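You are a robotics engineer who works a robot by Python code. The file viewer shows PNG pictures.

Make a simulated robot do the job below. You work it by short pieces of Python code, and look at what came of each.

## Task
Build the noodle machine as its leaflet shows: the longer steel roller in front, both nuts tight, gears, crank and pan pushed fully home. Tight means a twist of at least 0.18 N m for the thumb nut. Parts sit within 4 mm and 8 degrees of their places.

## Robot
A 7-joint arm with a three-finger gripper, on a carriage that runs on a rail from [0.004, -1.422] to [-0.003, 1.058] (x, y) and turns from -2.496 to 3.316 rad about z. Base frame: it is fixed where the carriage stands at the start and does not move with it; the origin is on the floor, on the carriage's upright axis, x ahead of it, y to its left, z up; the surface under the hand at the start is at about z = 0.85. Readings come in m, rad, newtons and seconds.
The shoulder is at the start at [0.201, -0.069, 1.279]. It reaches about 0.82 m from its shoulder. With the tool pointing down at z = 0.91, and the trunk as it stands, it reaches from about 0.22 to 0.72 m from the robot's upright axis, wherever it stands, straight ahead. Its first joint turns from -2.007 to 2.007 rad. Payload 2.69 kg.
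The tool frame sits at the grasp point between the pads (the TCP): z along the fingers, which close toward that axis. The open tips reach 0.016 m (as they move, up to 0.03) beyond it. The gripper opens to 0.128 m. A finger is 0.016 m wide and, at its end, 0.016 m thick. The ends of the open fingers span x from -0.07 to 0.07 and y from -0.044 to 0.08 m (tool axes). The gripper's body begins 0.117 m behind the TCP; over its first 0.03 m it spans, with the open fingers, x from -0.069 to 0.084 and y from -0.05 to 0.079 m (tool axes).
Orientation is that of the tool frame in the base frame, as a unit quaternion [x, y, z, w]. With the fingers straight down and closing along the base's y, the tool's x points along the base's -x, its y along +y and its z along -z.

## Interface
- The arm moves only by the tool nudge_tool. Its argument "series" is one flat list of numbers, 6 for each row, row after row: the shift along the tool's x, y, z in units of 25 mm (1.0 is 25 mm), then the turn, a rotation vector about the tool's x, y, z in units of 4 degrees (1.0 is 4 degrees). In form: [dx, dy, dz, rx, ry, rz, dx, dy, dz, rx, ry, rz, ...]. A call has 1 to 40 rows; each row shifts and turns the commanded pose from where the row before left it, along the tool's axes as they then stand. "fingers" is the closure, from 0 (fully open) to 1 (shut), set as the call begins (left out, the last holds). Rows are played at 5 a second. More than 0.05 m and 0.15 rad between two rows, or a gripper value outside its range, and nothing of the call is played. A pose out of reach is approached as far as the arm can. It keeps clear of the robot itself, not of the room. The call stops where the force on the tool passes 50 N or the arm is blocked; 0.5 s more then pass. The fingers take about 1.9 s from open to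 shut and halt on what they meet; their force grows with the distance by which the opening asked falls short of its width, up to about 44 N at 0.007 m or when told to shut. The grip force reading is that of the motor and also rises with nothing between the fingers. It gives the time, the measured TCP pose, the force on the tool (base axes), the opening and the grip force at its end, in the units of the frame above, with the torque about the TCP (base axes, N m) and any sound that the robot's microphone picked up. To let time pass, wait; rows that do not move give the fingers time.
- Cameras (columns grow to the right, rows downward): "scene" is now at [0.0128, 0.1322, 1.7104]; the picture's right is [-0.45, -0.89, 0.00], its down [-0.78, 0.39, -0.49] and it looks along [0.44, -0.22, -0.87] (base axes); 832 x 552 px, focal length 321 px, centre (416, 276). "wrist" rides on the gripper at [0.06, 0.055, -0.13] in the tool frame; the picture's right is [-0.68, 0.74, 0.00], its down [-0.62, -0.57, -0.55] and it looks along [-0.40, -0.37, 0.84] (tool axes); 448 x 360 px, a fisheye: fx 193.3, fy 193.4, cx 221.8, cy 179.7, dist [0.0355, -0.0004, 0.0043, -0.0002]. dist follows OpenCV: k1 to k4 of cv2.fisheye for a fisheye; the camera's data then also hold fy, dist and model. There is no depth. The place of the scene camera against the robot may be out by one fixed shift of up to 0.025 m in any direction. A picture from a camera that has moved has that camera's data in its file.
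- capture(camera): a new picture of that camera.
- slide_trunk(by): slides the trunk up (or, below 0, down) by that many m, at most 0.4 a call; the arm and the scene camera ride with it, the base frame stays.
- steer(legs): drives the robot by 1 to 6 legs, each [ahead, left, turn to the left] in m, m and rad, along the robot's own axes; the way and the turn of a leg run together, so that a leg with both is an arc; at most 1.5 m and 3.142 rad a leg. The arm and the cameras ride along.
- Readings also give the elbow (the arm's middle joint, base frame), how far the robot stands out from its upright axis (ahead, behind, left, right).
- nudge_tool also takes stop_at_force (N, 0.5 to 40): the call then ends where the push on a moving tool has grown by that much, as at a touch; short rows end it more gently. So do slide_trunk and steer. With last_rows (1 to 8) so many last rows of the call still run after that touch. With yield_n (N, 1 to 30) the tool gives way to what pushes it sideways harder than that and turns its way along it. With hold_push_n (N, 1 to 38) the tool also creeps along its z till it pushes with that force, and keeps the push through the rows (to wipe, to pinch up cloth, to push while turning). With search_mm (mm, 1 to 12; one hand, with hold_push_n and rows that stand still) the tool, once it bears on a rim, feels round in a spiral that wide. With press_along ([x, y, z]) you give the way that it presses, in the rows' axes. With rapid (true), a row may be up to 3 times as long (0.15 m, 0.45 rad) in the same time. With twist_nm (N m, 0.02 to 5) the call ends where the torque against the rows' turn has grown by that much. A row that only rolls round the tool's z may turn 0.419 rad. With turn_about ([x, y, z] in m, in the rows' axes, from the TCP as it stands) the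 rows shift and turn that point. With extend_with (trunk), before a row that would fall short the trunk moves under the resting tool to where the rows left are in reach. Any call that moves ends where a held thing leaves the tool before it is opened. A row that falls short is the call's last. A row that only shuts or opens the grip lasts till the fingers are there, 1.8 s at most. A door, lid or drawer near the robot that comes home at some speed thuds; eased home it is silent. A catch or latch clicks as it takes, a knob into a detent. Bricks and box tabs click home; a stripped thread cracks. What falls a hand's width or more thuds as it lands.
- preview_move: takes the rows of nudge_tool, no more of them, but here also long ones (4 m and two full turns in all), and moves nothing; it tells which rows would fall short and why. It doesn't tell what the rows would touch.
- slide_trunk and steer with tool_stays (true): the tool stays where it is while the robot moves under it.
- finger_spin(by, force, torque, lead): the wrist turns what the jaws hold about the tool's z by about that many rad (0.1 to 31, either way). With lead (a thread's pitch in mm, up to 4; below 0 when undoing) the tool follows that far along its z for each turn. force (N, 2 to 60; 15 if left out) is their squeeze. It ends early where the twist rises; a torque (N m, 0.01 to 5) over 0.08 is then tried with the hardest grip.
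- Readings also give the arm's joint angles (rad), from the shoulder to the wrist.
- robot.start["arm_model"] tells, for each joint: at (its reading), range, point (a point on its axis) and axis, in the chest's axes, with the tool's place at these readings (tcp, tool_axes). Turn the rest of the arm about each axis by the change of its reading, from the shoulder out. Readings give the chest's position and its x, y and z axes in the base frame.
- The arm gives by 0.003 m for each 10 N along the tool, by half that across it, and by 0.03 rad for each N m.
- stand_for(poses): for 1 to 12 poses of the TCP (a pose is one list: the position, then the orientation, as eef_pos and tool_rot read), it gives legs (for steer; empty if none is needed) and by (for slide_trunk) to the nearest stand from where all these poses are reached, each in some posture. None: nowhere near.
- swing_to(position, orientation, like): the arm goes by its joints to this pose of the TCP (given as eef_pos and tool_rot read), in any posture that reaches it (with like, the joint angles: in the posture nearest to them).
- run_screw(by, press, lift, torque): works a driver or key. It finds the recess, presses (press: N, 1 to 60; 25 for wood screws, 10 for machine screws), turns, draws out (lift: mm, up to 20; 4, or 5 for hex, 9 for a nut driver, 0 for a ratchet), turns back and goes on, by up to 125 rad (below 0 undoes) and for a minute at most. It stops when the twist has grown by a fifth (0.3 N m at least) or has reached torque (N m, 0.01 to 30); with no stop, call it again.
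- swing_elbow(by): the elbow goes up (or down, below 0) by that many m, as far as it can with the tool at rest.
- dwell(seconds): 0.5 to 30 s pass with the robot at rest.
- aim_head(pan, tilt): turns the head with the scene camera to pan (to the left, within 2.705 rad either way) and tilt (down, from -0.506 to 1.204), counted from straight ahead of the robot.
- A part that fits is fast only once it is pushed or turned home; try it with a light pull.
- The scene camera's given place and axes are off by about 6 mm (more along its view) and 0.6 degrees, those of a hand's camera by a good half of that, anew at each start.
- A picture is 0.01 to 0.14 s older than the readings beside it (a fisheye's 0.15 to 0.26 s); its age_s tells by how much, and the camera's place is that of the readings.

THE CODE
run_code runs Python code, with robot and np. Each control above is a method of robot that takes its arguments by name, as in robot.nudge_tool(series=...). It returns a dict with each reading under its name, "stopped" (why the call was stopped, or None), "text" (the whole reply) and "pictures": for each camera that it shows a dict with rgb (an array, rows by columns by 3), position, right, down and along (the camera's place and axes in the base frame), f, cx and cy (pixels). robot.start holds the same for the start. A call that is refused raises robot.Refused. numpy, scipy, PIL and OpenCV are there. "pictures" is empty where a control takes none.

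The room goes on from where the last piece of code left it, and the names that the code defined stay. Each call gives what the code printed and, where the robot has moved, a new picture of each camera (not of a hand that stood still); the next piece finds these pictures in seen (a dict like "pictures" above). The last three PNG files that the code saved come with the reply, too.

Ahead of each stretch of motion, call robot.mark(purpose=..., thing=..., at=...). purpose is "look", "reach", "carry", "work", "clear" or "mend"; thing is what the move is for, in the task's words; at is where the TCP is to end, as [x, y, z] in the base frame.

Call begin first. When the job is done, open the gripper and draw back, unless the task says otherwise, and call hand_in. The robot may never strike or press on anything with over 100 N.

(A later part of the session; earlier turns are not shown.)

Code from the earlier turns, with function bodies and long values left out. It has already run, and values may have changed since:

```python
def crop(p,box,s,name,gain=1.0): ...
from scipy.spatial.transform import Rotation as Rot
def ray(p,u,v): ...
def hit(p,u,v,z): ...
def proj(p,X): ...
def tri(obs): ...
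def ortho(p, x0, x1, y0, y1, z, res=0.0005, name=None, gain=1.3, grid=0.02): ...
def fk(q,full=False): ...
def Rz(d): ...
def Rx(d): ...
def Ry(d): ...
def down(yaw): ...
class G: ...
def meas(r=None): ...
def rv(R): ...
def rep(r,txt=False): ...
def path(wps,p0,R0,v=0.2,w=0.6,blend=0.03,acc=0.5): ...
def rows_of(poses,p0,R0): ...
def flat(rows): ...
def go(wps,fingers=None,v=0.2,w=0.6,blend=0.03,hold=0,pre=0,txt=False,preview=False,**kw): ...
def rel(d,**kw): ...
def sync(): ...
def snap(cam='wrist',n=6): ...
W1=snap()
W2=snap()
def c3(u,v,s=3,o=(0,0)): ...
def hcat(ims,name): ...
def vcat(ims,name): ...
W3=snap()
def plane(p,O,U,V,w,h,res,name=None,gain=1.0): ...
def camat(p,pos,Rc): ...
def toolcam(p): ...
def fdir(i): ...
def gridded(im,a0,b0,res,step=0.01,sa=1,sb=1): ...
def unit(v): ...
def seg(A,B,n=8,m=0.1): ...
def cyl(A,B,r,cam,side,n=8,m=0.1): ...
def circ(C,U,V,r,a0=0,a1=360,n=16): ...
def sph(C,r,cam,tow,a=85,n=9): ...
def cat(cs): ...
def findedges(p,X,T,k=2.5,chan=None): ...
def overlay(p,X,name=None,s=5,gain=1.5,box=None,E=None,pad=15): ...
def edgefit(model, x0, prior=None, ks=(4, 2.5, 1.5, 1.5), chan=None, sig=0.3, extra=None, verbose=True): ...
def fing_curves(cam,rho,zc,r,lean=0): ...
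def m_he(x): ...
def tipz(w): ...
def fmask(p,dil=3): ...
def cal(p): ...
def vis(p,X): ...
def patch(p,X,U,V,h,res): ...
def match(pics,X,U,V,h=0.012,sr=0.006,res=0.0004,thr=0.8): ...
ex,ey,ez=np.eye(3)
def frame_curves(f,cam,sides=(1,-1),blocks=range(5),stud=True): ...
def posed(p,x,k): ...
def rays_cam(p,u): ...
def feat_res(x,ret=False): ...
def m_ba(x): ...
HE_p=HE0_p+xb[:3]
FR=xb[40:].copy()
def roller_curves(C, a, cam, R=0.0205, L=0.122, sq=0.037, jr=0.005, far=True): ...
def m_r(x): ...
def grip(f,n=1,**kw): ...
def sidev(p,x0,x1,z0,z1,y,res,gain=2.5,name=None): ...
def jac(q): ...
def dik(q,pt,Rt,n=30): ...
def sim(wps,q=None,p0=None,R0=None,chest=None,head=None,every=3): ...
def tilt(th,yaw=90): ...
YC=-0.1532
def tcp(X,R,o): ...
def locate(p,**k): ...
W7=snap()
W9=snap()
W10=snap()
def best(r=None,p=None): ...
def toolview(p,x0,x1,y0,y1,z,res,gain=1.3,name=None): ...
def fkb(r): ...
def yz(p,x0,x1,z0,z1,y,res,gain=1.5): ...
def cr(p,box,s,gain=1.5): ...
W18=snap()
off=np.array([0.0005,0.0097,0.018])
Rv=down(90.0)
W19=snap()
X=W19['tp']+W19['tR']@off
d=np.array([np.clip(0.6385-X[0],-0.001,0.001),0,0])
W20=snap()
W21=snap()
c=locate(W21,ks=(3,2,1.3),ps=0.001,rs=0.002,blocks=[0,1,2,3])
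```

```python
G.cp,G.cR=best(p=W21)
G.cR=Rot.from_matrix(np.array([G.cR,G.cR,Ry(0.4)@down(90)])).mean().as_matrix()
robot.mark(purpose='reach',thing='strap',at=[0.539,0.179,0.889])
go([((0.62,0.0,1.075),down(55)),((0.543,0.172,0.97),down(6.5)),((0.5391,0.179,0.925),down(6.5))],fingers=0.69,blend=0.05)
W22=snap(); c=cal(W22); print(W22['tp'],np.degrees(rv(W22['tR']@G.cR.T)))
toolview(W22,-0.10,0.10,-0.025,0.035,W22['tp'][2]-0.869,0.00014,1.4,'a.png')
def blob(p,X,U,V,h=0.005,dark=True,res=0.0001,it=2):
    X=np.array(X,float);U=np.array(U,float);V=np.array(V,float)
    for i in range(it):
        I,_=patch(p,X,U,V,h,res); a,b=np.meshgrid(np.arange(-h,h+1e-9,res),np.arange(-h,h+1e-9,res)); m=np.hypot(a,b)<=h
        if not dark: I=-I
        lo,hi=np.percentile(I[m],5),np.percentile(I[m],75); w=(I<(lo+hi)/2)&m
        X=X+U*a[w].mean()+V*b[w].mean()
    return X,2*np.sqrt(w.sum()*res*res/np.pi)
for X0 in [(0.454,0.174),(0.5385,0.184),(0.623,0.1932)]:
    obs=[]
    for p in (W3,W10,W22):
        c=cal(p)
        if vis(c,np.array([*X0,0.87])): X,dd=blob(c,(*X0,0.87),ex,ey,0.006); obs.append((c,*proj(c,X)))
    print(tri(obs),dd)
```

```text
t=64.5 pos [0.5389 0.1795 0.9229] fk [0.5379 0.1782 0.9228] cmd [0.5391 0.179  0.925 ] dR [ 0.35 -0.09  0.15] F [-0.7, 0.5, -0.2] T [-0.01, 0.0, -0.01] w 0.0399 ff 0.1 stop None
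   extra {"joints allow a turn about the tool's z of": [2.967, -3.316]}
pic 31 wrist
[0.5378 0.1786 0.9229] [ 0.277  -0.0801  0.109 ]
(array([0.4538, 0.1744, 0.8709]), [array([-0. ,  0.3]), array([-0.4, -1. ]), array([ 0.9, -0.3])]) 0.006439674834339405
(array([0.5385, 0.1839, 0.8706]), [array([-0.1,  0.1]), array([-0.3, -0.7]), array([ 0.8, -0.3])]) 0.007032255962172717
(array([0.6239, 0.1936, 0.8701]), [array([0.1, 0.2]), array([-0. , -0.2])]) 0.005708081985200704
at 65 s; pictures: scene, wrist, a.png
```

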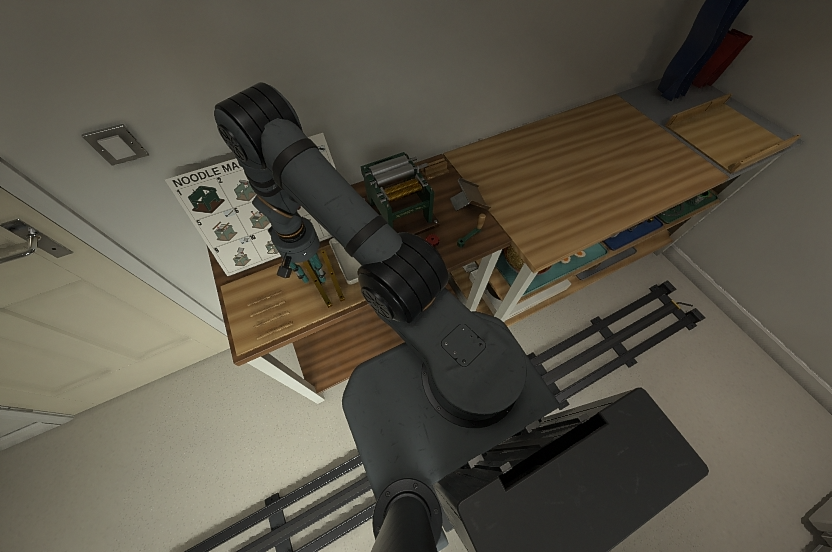

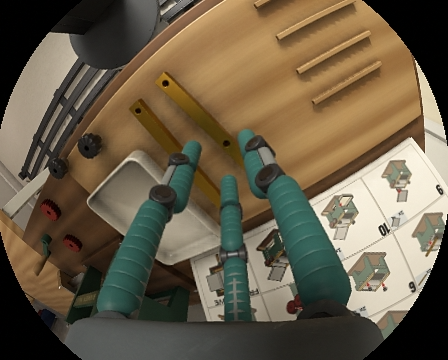

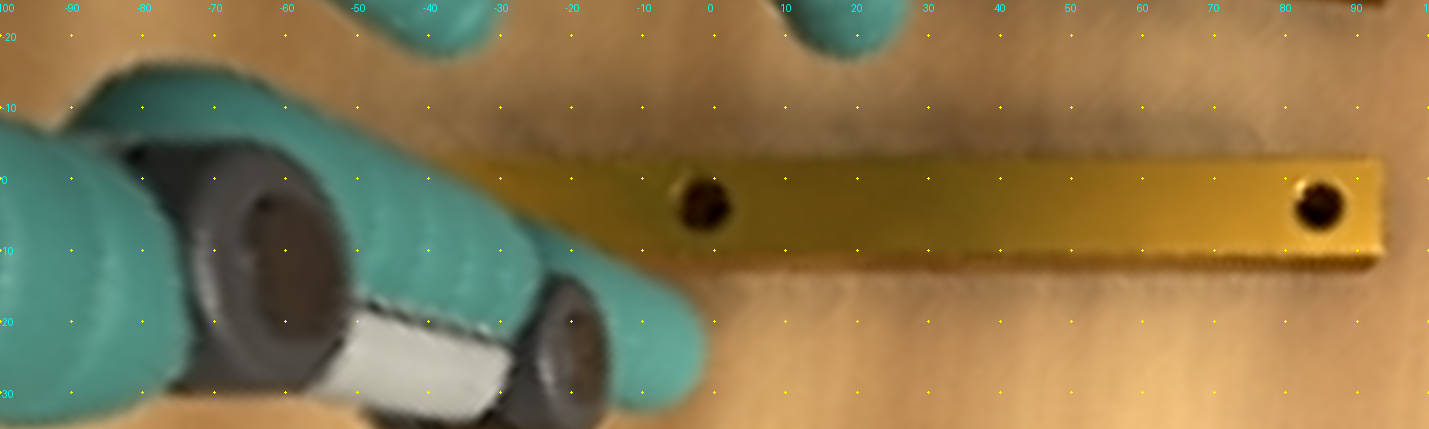

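```python
d=G.cR@np.array([0,-0.001,0])
go([(G.cp+d+[0,0,-0.025],None)],v=0.06)
go([(G.cp+[0,0,-0.018],None)],v=0.012,stop_at_force=3)
print(best()[0])
```

```text
t=65.6 pos [0.5388 0.1781 0.8992] fk [0.539  0.1783 0.8983] cmd [0.5392 0.178  0.9   ] dR [0.34 0.02 0.15] F [-0.5, -0.2, -0.1] T [0.02, 0.01, 0.0] w 0.0399 ff 0.0 stop None
   extra {"joints allow a turn about the tool's z of": [2.967, -3.316]}
t=67.4 pos [0.54   0.1774 0.8875] fk [0.5404 0.1782 0.8879] cmd [0.5392 0.178  0.882 ] dR [0.34 0.02 0.15] F [-0.6, 0.0, 0.7] T [0.0, -0.03, -0.02] w 0.0399 ff 0.2 stop stopped in row 7: the force on the tool changed by as much as was asked; the commanded pose now lies on the row's line, as far along as the tool got
   extra {"joints allow a turn about the tool's z of": [2.967, -3.316], 'stopped in row 7': "the force on the tool changed by as much as was asked; the commanded pose now lies on the row's line, as far along as the tool got"}
[0.5403 0.178  0.8878]
at 67 s; pictures: scene, wrist
```

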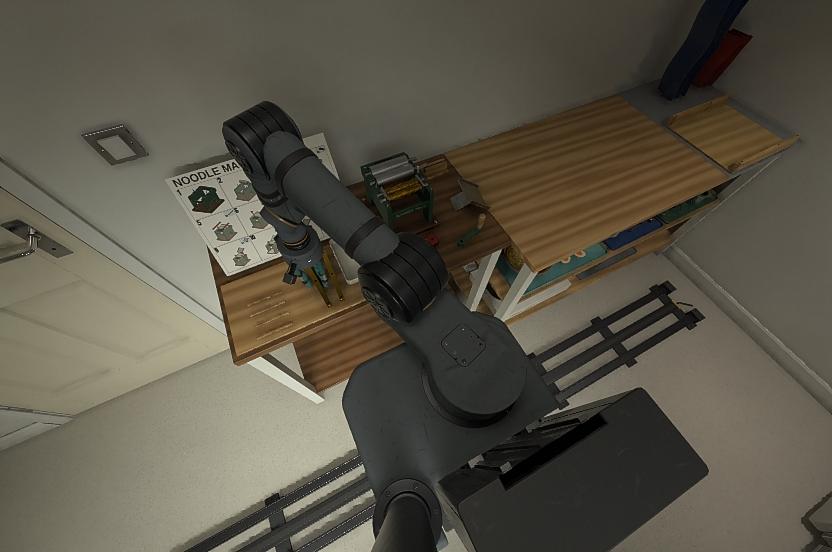

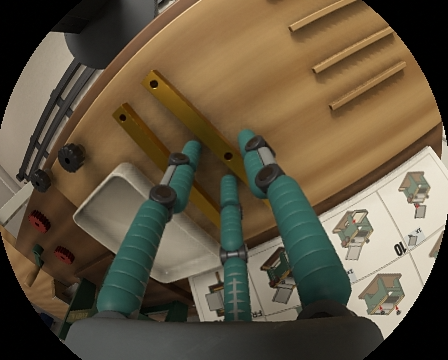

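```python
G.cp=best()[0]
grip(1.0,2)
W23=snap(); c=cal(W23)
toolview(W23,-0.10,0.10,-0.025,0.035,0.0188,0.00014,1.6,'a.png')
t=toolcam(W23); h0,d0=blob(t,(0,0.005,0.0188),ex,ey,0.0055); h1,d1=blob(t,(0.086,0.005,0.0188),ex,ey,0.0055); print(h0,d0,h1,d1,np.linalg.norm(h1-h0))
```

```text
t=68.8 pos [0.54   0.1775 0.8876] fk [0.5406 0.1777 0.8883] cmd [0.5403 0.178  0.8878] dR [0.34 0.02 0.15] F [-0.1, -0.4, 0.2] T [-0.01, 0.06, 0.01] w 0.0238 ff 43.7 stop None
   extra {'mean force': [0.06, 0.56, 0.39], "joints allow a turn about the tool's z of": [2.967, -3.316]}
pic 32 wrist
[-0.0004  0.0044  0.0188] 0.007075576223812913 [0.0861 0.0042 0.0188] 0.006498719543022714 0.08651049352306257
at 69 s; pictures: scene, wrist, a.png
```

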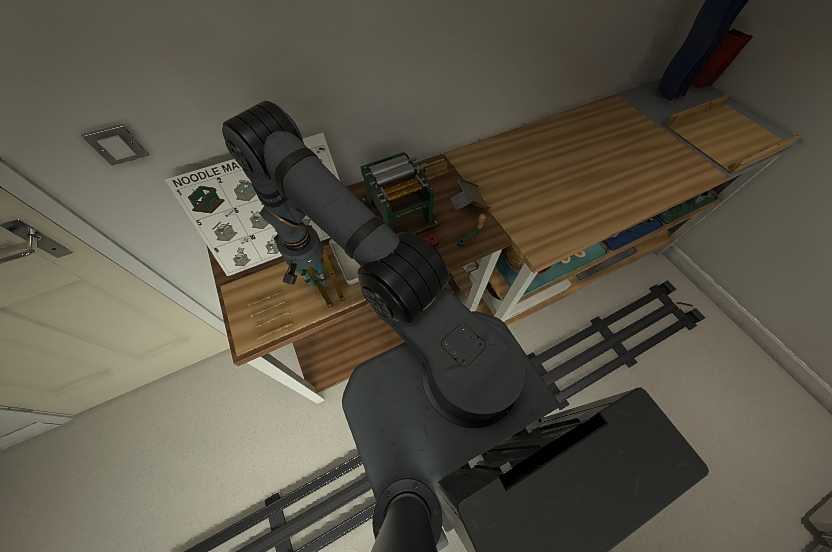

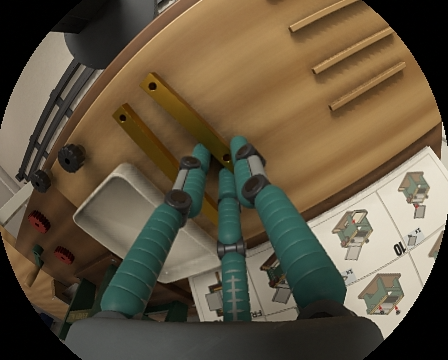

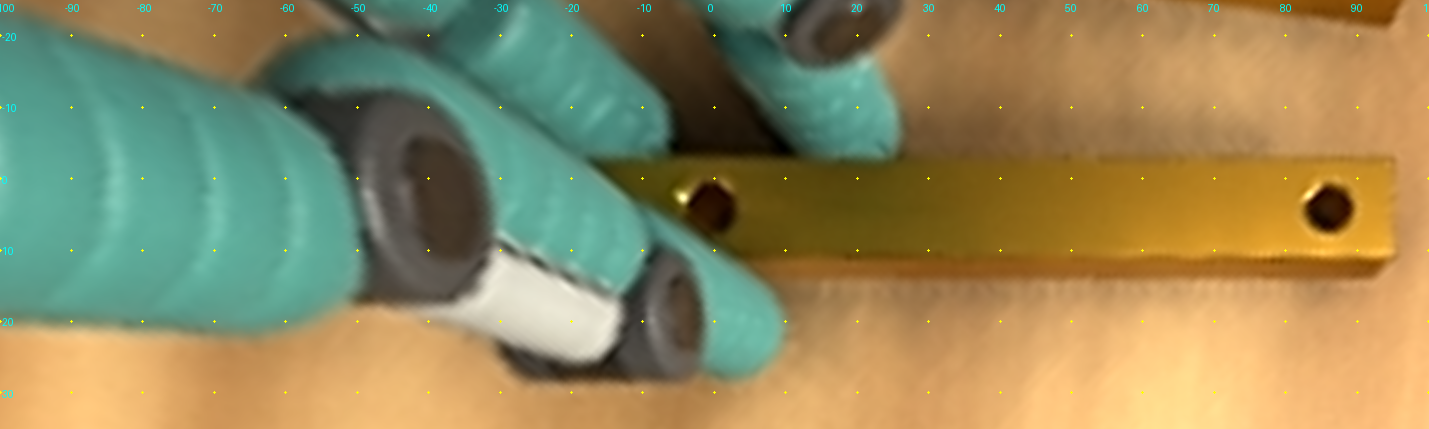

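```python
off=np.array([-0.0002,0.0043,0.030]); R0=down(0.15); SR=np.array([0.6802,-0.2244,1.0052]); SL=np.array([0.6797,-0.0821,1.0052])
G.cp=W23['tp'].copy(); G.cR=Rot.from_rotvec(np.radians([0.3,0,0.12])).as_matrix()@G.cR
robot.mark(purpose='carry',thing='strap',at=list(tcp(SR,R0,off)))
go([(G.cp+[0,0,0.05],G.cR),((0.66,0.0,1.09),R0)],v=0.18,blend=0.04)
p_before=best()
r=robot.steer(legs=[[0,-0.22,0]]); print(r['text'])
```

```text
t=71.6 pos [ 0.6581 -0.0005  1.0877] fk [ 0.6577 -0.0018  1.0882] cmd [0.66 0.   1.09] dR [-0.11 -0.23  0.08] F [0.5, 0.4, -2.7] T [-0.02, -0.05, 0.0] w 0.0238 ff 44.2 stop None
   extra {"joints allow a turn about the tool's z of": [3.491, -2.793]}
time: 73.7
eef_pos: [0.6605, -0.2309, 1.088]
tool_rot: [-0.001, 1.0, 0.0, 0.002]
ft_force: [0.2, -0.8, -2.3]
torque: [0.01, -0.03, -0.01]
gripper_width: 0.0238
finger_force: 43.5
joint angles: [0.016, -0.019, 0.798, 1.391, -0.304, 1.114, -0.3]
elbow: [0.4489, -0.2298, 1.4749]
trunk travel left (down, up): [-0.916, 0.074]
robot x, y, heading: [0.0004, -0.2266, 0.0]
stands out: [0.728, 0.218, 1.497, 1.405]
chest position: [0.002, -0.2286, 1.2991]
chest axes: [[1.0, -0.0019, -0.0002], [0.0019, 1.0, 0.0008], [0.0002, -0.0008, 1.0]]
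head pan, tilt: [-0.464, 1.054]
at 74 s; pictures: scene, wrist
```

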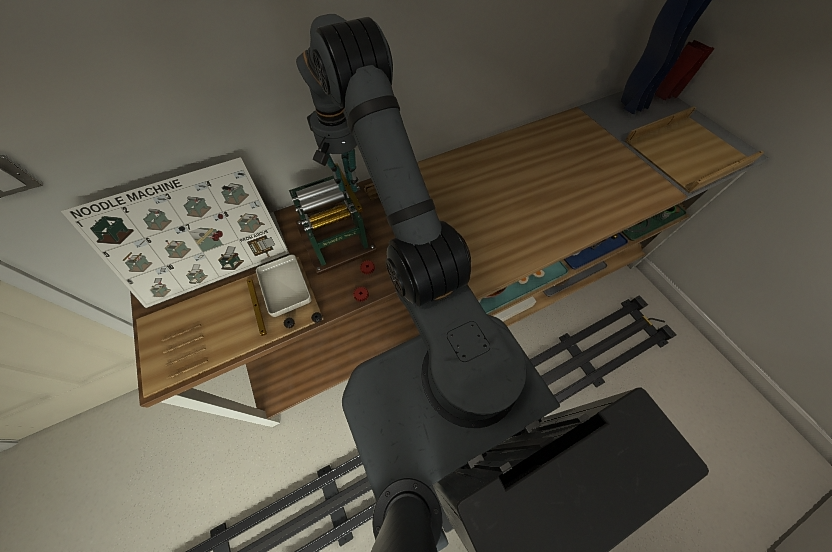

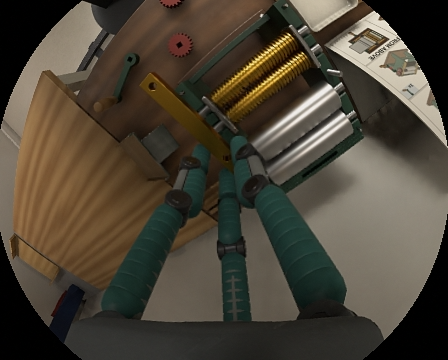

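```python
G.chest=np.array([0.0008,-0.2285,1.2989]); rep(r); G.cp,Rb=best(); G.cR=Rot.from_matrix(np.array([Rb,R0])).mean().as_matrix()
go([(tcp(SR+[0,0,0.032],R0,off),R0)],v=0.06)
W24=snap()
def occ_box(p,lo,hi):
    lo=np.array(lo);hi=np.array(hi)
    def f(q,X):
        Xt=(X-p['tp'])@p['tR']; d=Xt-HE_p; t0=(lo-HE_p)/d; t1=(hi-HE_p)/d
        a=np.minimum(t0,t1).max(1); b=np.maximum(t0,t1).min(1); return (a<b)&(a<1)
    return f
def occ_parts(q,X,m=0.0015):
    o=q['position']; hid=np.zeros(len(X),bool)
    for t in np.linspace(0.001,0.05,50):
        Q=X+unit(o-X)*t; iny=np.abs(Q[:,1]-YC)<0.0625+m*min(1,t/0.005)
        for xc in (0.7065,0.748): hid|=iny&(np.hypot(Q[:,0]-xc,Q[:,2]-0.9985)<0.0205+m)
        hid|=iny&(np.abs(Q[:,0]-0.639)<0.027+m)&(Q[:,2]<1.015+m)
        for S in (SR,SL): hid|=(np.hypot(Q[:,0]-S[0],Q[:,1]-S[1])<0.005)&(Q[:,2]<1.032)
    return hid
cal(W24); ob=occ_box(W24,(-0.098,-0.005,0.016),(0.098,0.0135,0.031))
occ=lambda q,X: ob(q,X)|occ_parts(q,X)
c=locate(W24,ks=(3,2,1.3),ps=0.0015,rs=0.003,occ=occ)
Xf=frame_curves(FR,c['position'],stud=False)[0]; overlay(c,Xf[~occ(c,Xf)&vis(c,Xf)],'a.png',6,1.8,box=(130,0,370,200))
t=toolcam(W24); h0,d0=blob(t,(0,0.005,0.018),ex,ey,0.0055); h1,d1=blob(t,(0.086,0.005,0.018),ex,ey,0.0055); print(h0,d0,h1,d1)
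print([W24['tp']+W24['tR']@(off+[s,0,0]) for s in (0.086,0,-0.086)],np.degrees(rv(W24['tR']@R0.T)))
toolview(W24,-0.04,0.10,-0.015,0.035,0.018,0.0001,2,'b.png')
```

```text
t=73.7 pos [ 0.6605 -0.2309  1.088 ] fk [ 0.6586 -0.2312  1.0877] cmd [0.66 0.   1.09] dR [ 0.   -0.23 -0.04] F [0.2, -0.8, -2.3] T [0.01, -0.03, -0.01] w 0.0238 ff 43.5 stop None
t=75.0 pos [ 0.6796 -0.23    1.0687] fk [ 0.6793 -0.23    1.0678] cmd [ 0.68   -0.2287  1.0672] dR [-0.11 -0.23 -0.04] F [0.4, 0.3, -2.8] T [-0.01, 0.0, 0.0] w 0.0238 ff 43.9 stop None
   extra {"joints allow a turn about the tool's z of": [3.491, -2.793]}
pic 33 wrist
n [48] med|r| [0.11]
locate [ 2.4318  2.3111 -1.6775 -0.655  -1.0569  1.9111] [0.2153 0.2303 0.357  2.7217 2.4164 0.996 ]
[-0.0012  0.0052  0.018 ] 0.005781222885281108 [0.0864 0.004  0.018 ] 0.005372554371911572
[array([ 0.5958, -0.2234,  1.0361]), array([ 0.6818, -0.2231,  1.0365]), array([ 0.7678, -0.2228,  1.0369])] [-0.1571 -0.2534  0.0539]
at 75 s; pictures: scene, wrist, a.png, b.png
```

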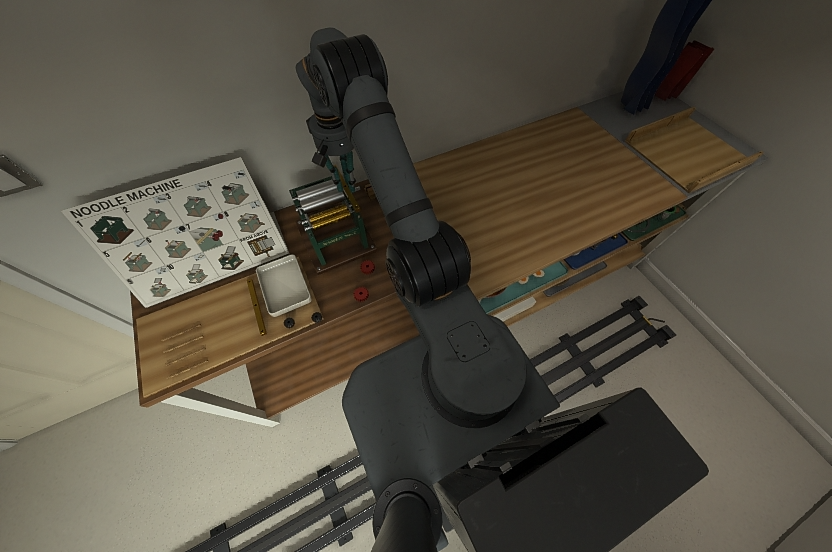

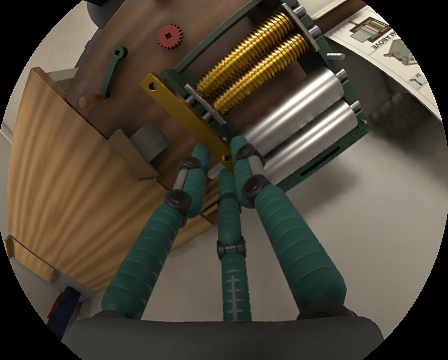

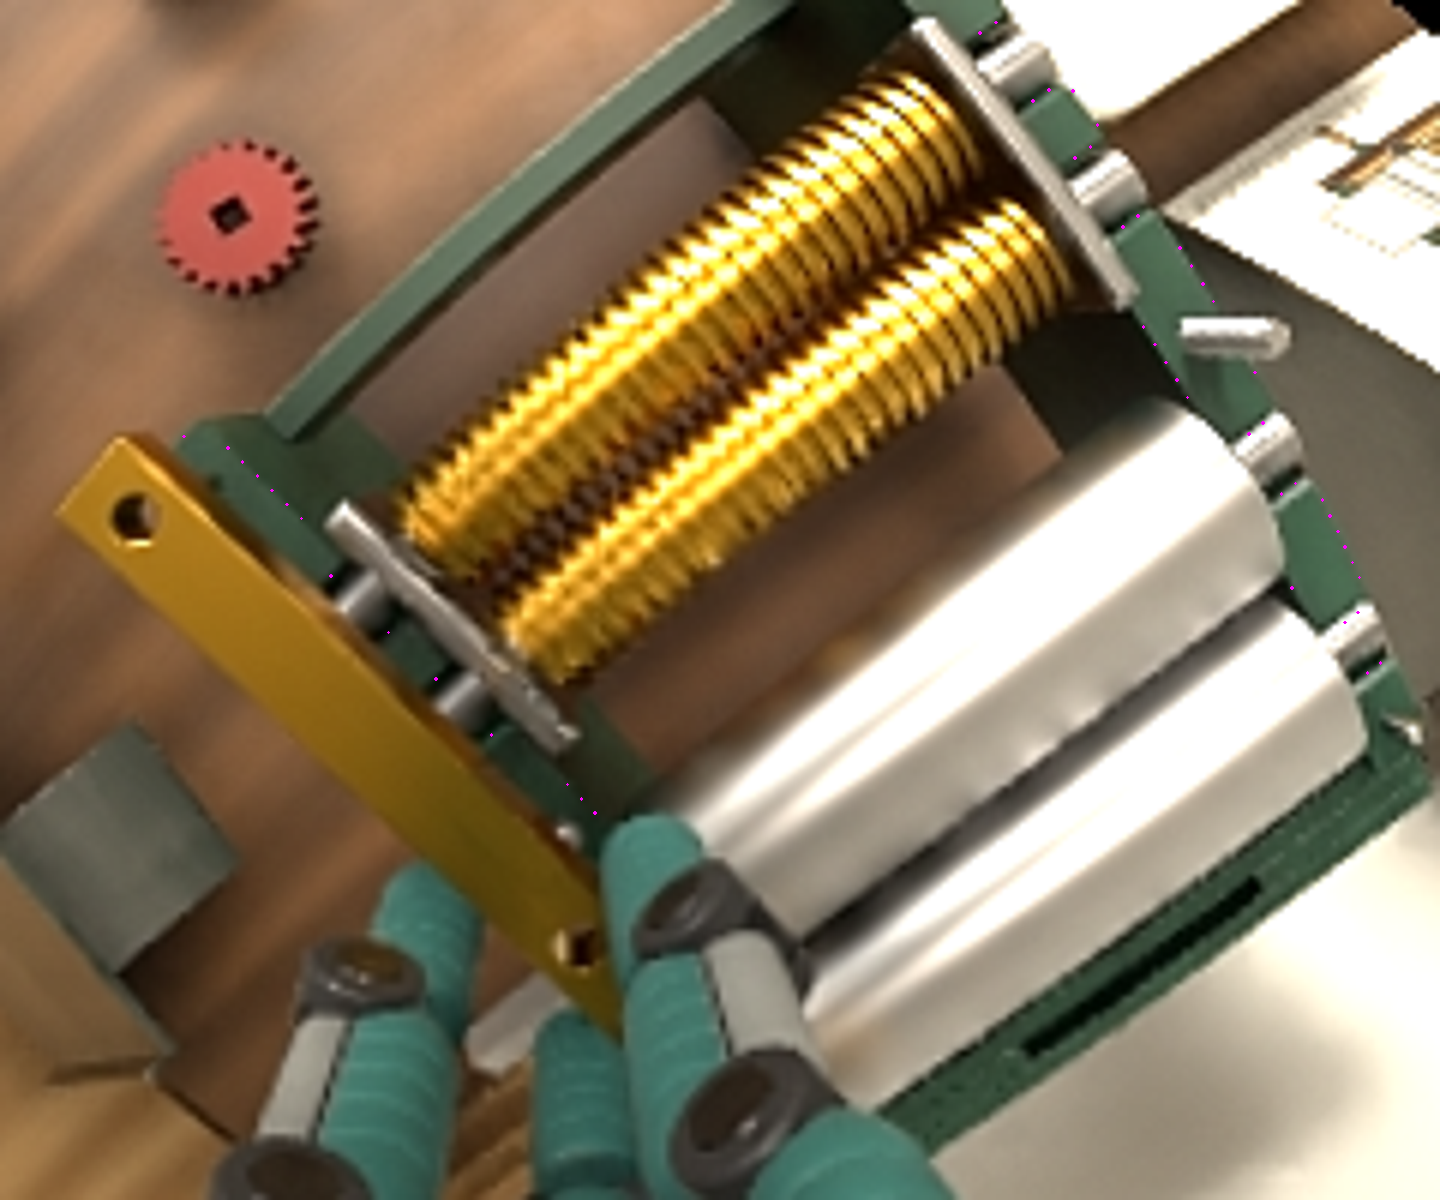

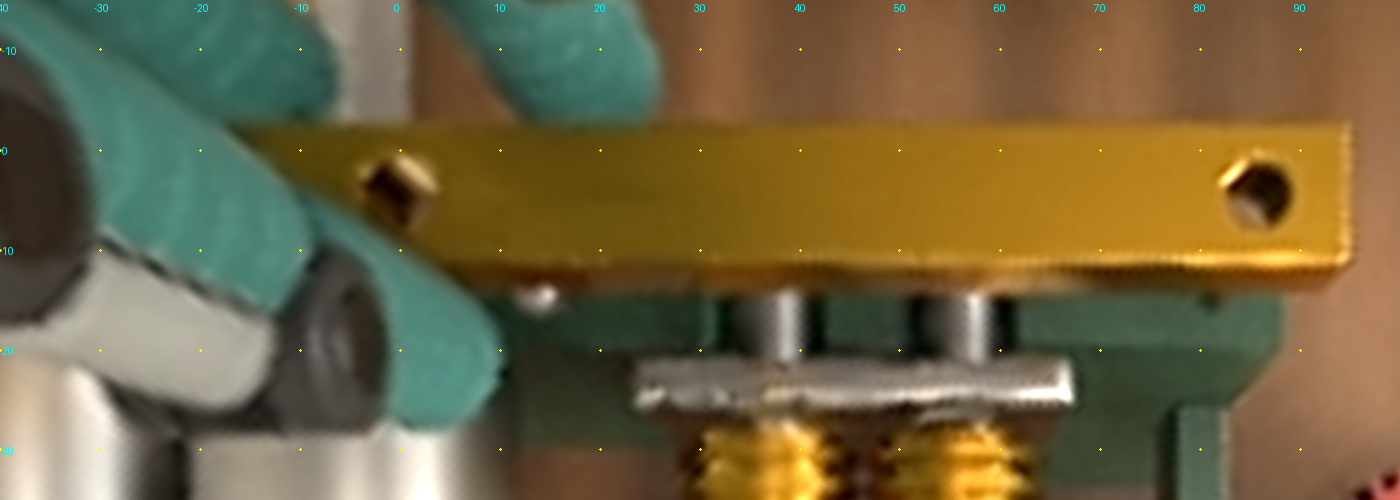

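```python
def strap_loc(show=True,box=(130,0,370,200)):
    p=snap(); cal(p); ob=occ_box(p,(-0.098,-0.005,0.016),(0.098,0.0135,0.031)); occ=lambda q,X: ob(q,X)|occ_parts(q,X)
    p['tp0'],p['tR0']=p['tp']+G.corr,p['tR']
    c=locate(p,ks=(2.5,1.5,1.2),ps=0.0015,rs=0.003,occ=occ)
    if show: Xf=frame_curves(FR,c['position'],stud=False)[0]; overlay(c,Xf[~occ(c,Xf)&vis(c,Xf)],'a.png',6,1.8,box=box)
    H=[p['tp']+p['tR']@(off+[s,0,0]) for s in (0.086,0,-0.086)]; print(H); return p,H
G.corr=np.array([0.002,0.002,-0.0015])
go([(G.cp+[-0.0016,-0.0013,-0.003],Ry(0.2)@G.cR)],v=0.02)
p,H=strap_loc()
d=(SR-H[1])*[1,1,0]
if np.abs(d).max()<0.0012:
    go([(G.cp+d+[0,0,-0.001],None),(G.cp+d+[0,0,-0.014],None)],v=0.012,stop_at_force=4)
    p,H=strap_loc()
```

```text
t=75.7 pos [ 0.6788 -0.23    1.065 ] fk [ 0.6785 -0.2324  1.0647] cmd [ 0.6784 -0.23    1.0642] dR [-0.11 -0.43 -0.04] F [0.0, 0.4, -2.8] T [-0.03, 0.03, -0.02] w 0.0238 ff 43.2 stop None
   extra {"joints allow a turn about the tool's z of": [3.491, -2.793]}
pic 34 wrist
n [52] med|r| [0.14]
locate [-0.512   0.8732  0.207  -0.5786 -0.8696  3.3274] [0.1821 0.2164 0.3483 2.633  2.3954 0.8656]
[array([ 0.594 , -0.2248,  1.0332]), array([ 0.68  , -0.2245,  1.0336]), array([ 0.766 , -0.2241,  1.034 ])]
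t=77.4 pos [ 0.6773 -0.2282  1.0516] fk [ 0.6781 -0.2301  1.0509] cmd [ 0.6786 -0.2299  1.0502] dR [-0.11 -0.43 -0.04] F [1.4, -0.2, -2.4] T [-0.03, 0.0, 0.0] w 0.0238 ff 43.7 stop None
   extra {"joints allow a turn about the tool's z of": [3.491, -2.793]}
pic 35 wrist
n [38] med|r| [0.1]
locate [ 0.0098 -0.0344  0.8584  0.5365 -1.7515  0.9604] [0.3672 0.2146 0.4133 2.8117 2.3461 1.8389]
[array([ 0.5939, -0.2235,  1.0201]), array([ 0.6799, -0.2232,  1.0206]), array([ 0.7659, -0.223 ,  1.021 ])]
at 77 s; pictures: scene, wrist, a.png
```

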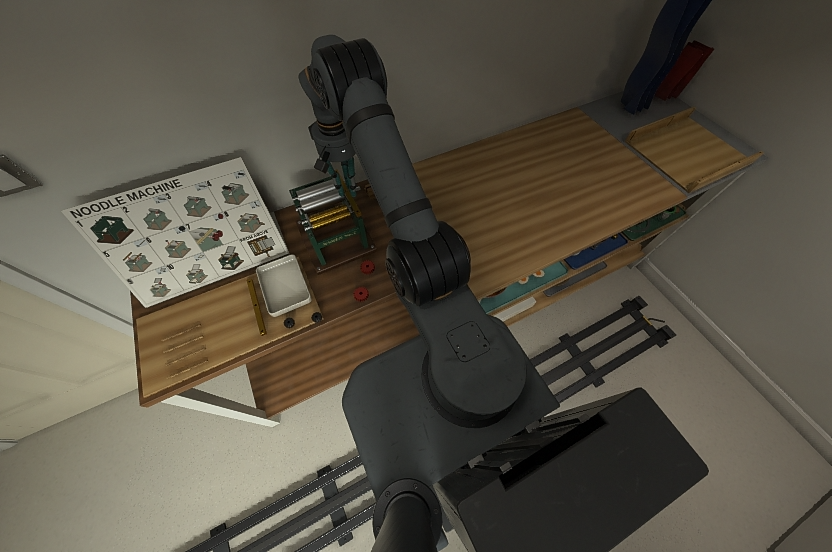

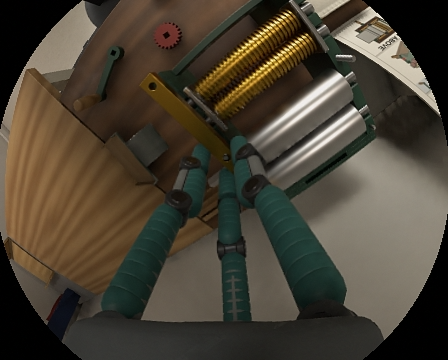

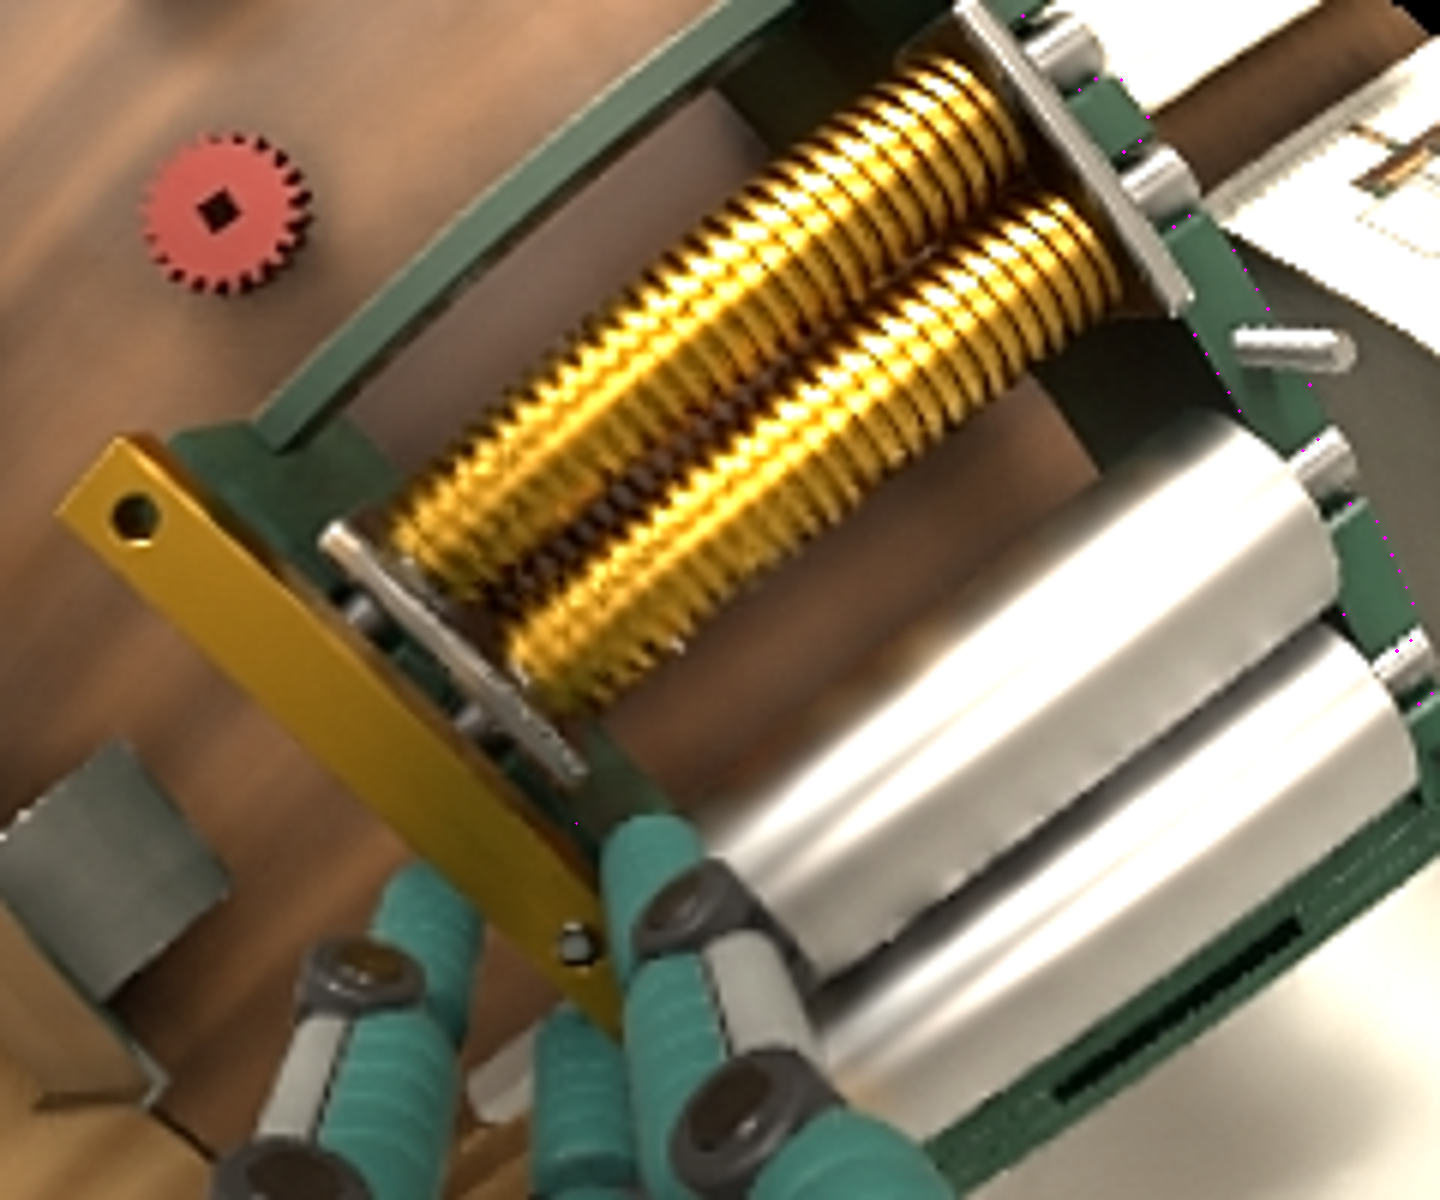

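```python
go([(G.cp+[0.0002,-0.0002,-0.019],Ry(0.2)@G.cR)],v=0.012,stop_at_force=8,hold=2)
p,H=strap_loc()
```

```text
t=79.9 pos [ 0.678  -0.2295  1.037 ] fk [ 0.6789 -0.2291  1.0366] cmd [ 0.6788 -0.2301  1.0312] dR [ 0.11 -0.4  -0.04] F [-3.4, -1.9, 0.4] T [-0.02, -0.02, 0.0] w 0.0238 ff 43.2 stop stopped in row 10: the force on the tool changed by as much as was asked; the commanded pose now lies on the row's line, as far along as the tool got
   extra {"joints allow a turn about the tool's z of": [3.491, -2.793], 'stopped in row 10': "the force on the tool changed by as much as was asked; the commanded pose now lies on the row's line, as far along as the tool got"}
pic 36 wrist
n [31] med|r| [0.14]
locate [-0.4541 -1.0015  0.313   0.1368 -0.5547  0.4763] [0.3829 0.2984 0.619  2.849  2.6601 2.1947]
[array([ 0.5939, -0.2239,  1.0056]), array([ 0.6799, -0.2237,  1.0057]), array([ 0.7659, -0.2234,  1.0057])]
at 80 s; pictures: scene, wrist, a.png
```

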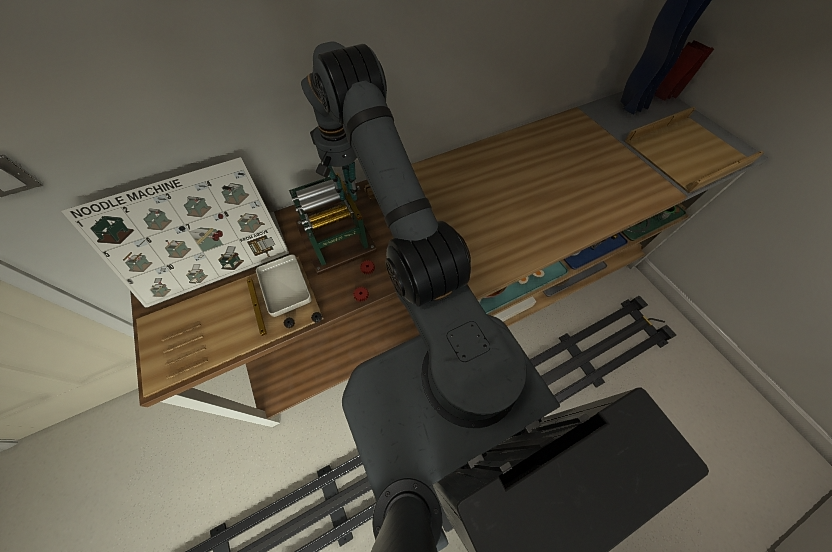

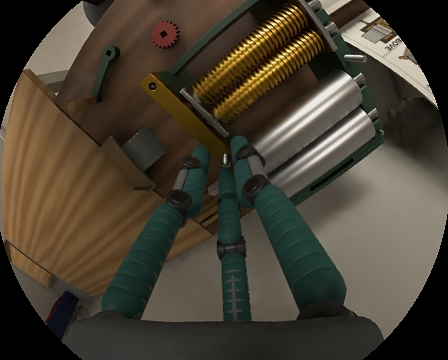

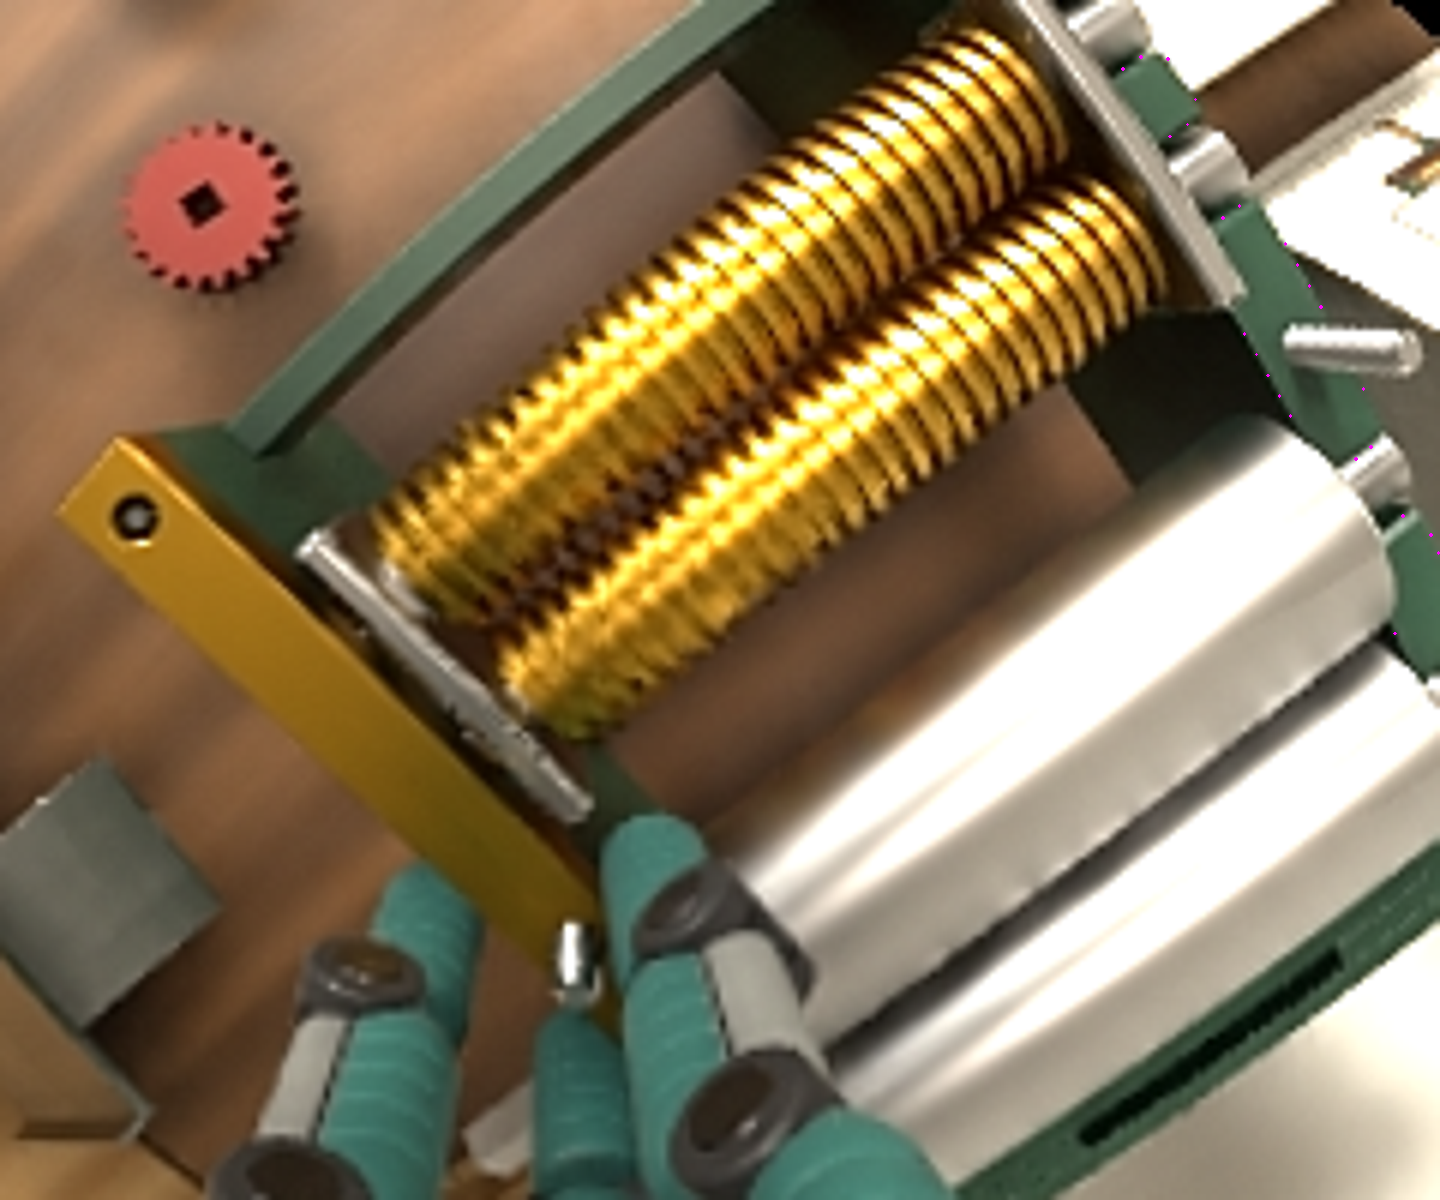

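```python
ims=[ortho(cal(p),0.40,0.67,-0.04,0.16,0.88,0.00042,None,1.2,0.02) for p in (W3,W22,W21)]
hcat(ims,'a.png')
print([cal(p)['position'] for p in (W3,W22,W21)])
```

```text
[array([0.553 , 0.1594, 1.1158]), array([0.4738, 0.2238, 1.0567]), array([ 0.5967, -0.2098,  1.2134])]
at 80 s; pictures: a.png
```

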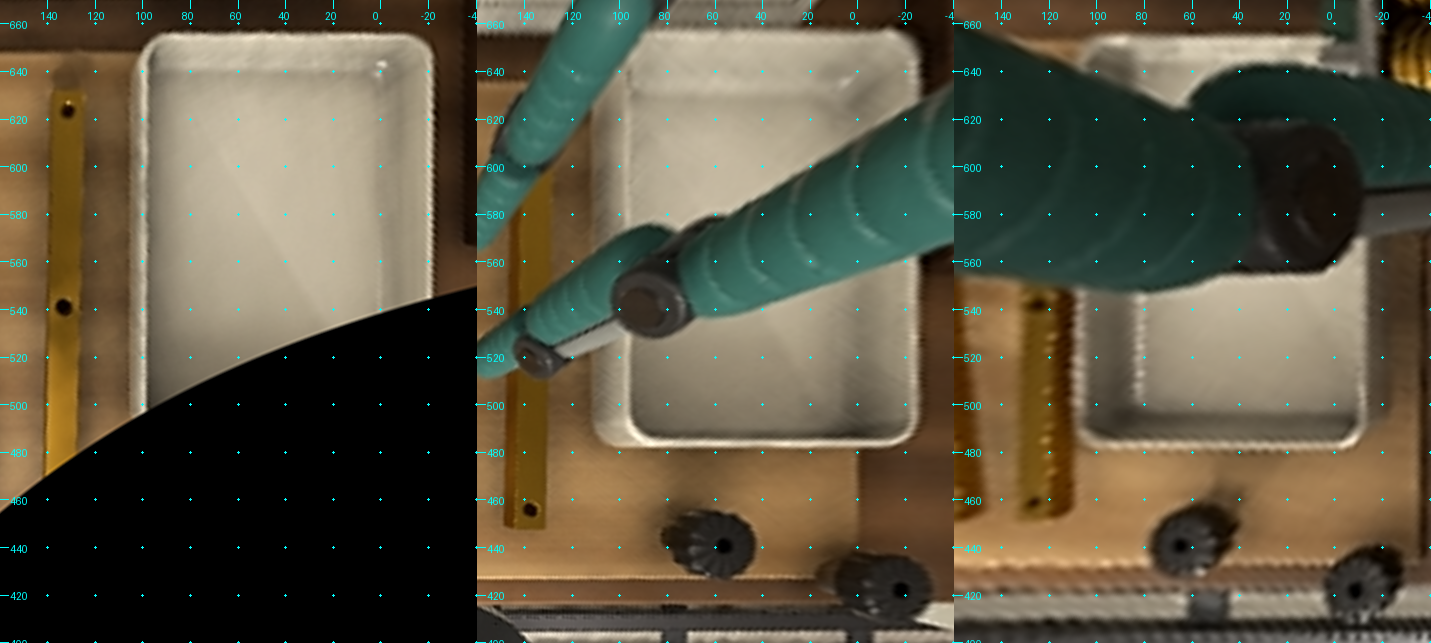

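```python
G.cp=best()[0]
wps=[(G.cp+[0,0,0.05],G.cR),((0.63,-0.06,1.085),down(90)),((0.548,0.125,0.98),down(178.8)),((0.541,0.1385,0.935),down(178.8))]
go(wps,preview=True,w=0.72)
q=sim(wps+[((0.541,0.1385,0.888),down(178.8)),((0.66,-0.05,1.09),down(180)),((0.68,-0.078,1.036),down(180))],every=5)
```

```text
27 every row is in reach
0 [ 0.679 -0.229  1.047] [ 0.01 -0.02  0.95  1.26 -0.3   1.1  -0.3 ] 0.0000
5 [ 0.665 -0.181  1.086] [ 0.01 -0.12  0.84  1.32 -0.32  1.16 -0.66] 0.0000
10 [ 0.646 -0.117  1.086] [-0.01 -0.24  0.81  1.38 -0.3   1.12 -1.1 ] 0.0000
15 [ 0.626 -0.052  1.08 ] [-0.04 -0.36  0.82  1.39 -0.3   1.1  -1.54] 0.0000
20 [0.595 0.019 1.04 ] [-0.08 -0.48  0.9   1.4  -0.26  0.98 -1.94] 0.0000
25 [0.563 0.09  1.   ] [-0.15 -0.55  1.03  1.32 -0.25  0.93 -2.37] 0.0000
30 [0.545 0.132 0.898] [-0.24 -0.53  1.33  1.13 -0.21  0.8  -2.56] 0.0000
35 [0.623 0.009 1.026] [-0.05 -0.46  1.    1.24 -0.28  1.05 -2.9 ] 0.0000
40 [ 0.68  -0.078  1.036] [ 0.21 -0.58  1.14  0.89 -0.37  1.31 -3.  ] 0.0395
at 80 s; pictures: scene, wrist
```

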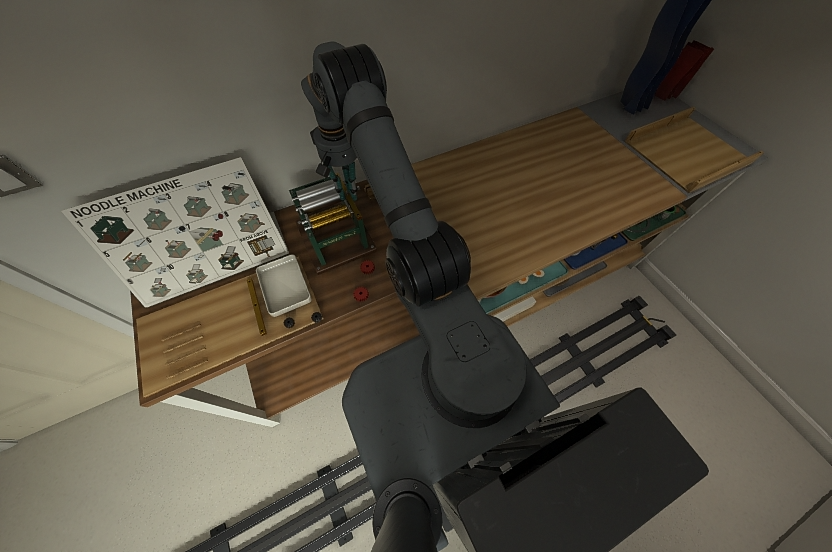

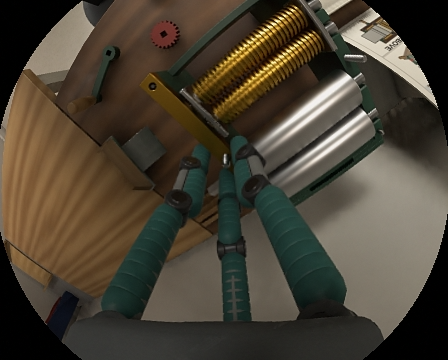

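```python
def pv(wps): print(robot.preview_move(series=flat(rows_of([(np.array(p,float),R) for p,R in wps],G.cp,G.cR)))['text'])
wps=[(G.cp+[0,0,0.05],G.cR),((0.63,-0.06,1.085),down(0)),((0.548,0.12,0.98),down(-1.2)),((0.541,0.128,0.935),down(-1.2))]
w2=[((0.541,0.128,0.888),down(-1.2)),((0.541,0.128,0.95),down(-1.2)),((0.59,0.06,1.05),down(-90)),((0.67,-0.07,1.09),down(-180)),((0.68,-0.078,1.036),down(-180))]
pv(wps+w2); q=sim(wps+w2,every=6)
```

```text
every row is in reach
0 [ 0.679 -0.229  1.046] [ 0.01 -0.02  0.95  1.26 -0.3   1.1  -0.3 ] 0.0000
6 [ 0.626 -0.052  1.078] [-0.22 -0.11  0.8   1.44 -0.28  1.06  0.05] 0.0000
12 [0.544 0.124 0.956] [-0.48 -0.2   1.1   1.38 -0.2   0.77  0.5 ] 0.0000
18 [0.551 0.114 0.971] [-0.5  -0.15  1.06  1.4  -0.21  0.79  0.78] 0.0000
24 [0.574 0.083 1.017] [-0.53 -0.02  0.95  1.42 -0.24  0.91  1.37] 0.0000
30 [0.6   0.044 1.055] [-0.55  0.11  0.88  1.37 -0.28  1.04  1.93] 0.0000
36 [ 0.636 -0.015  1.073] [-0.53  0.24  0.89  1.26 -0.32  1.16  2.46] 0.0000
42 [ 0.673 -0.072  1.073] [-0.5   0.33  0.98  1.08 -0.36  1.28  2.95] 0.0000
44 [ 0.68  -0.078  1.036] [-0.49  0.33  1.07  1.05 -0.33  1.21  2.97] 0.0000
at 80 s; pictures: scene, wrist
```

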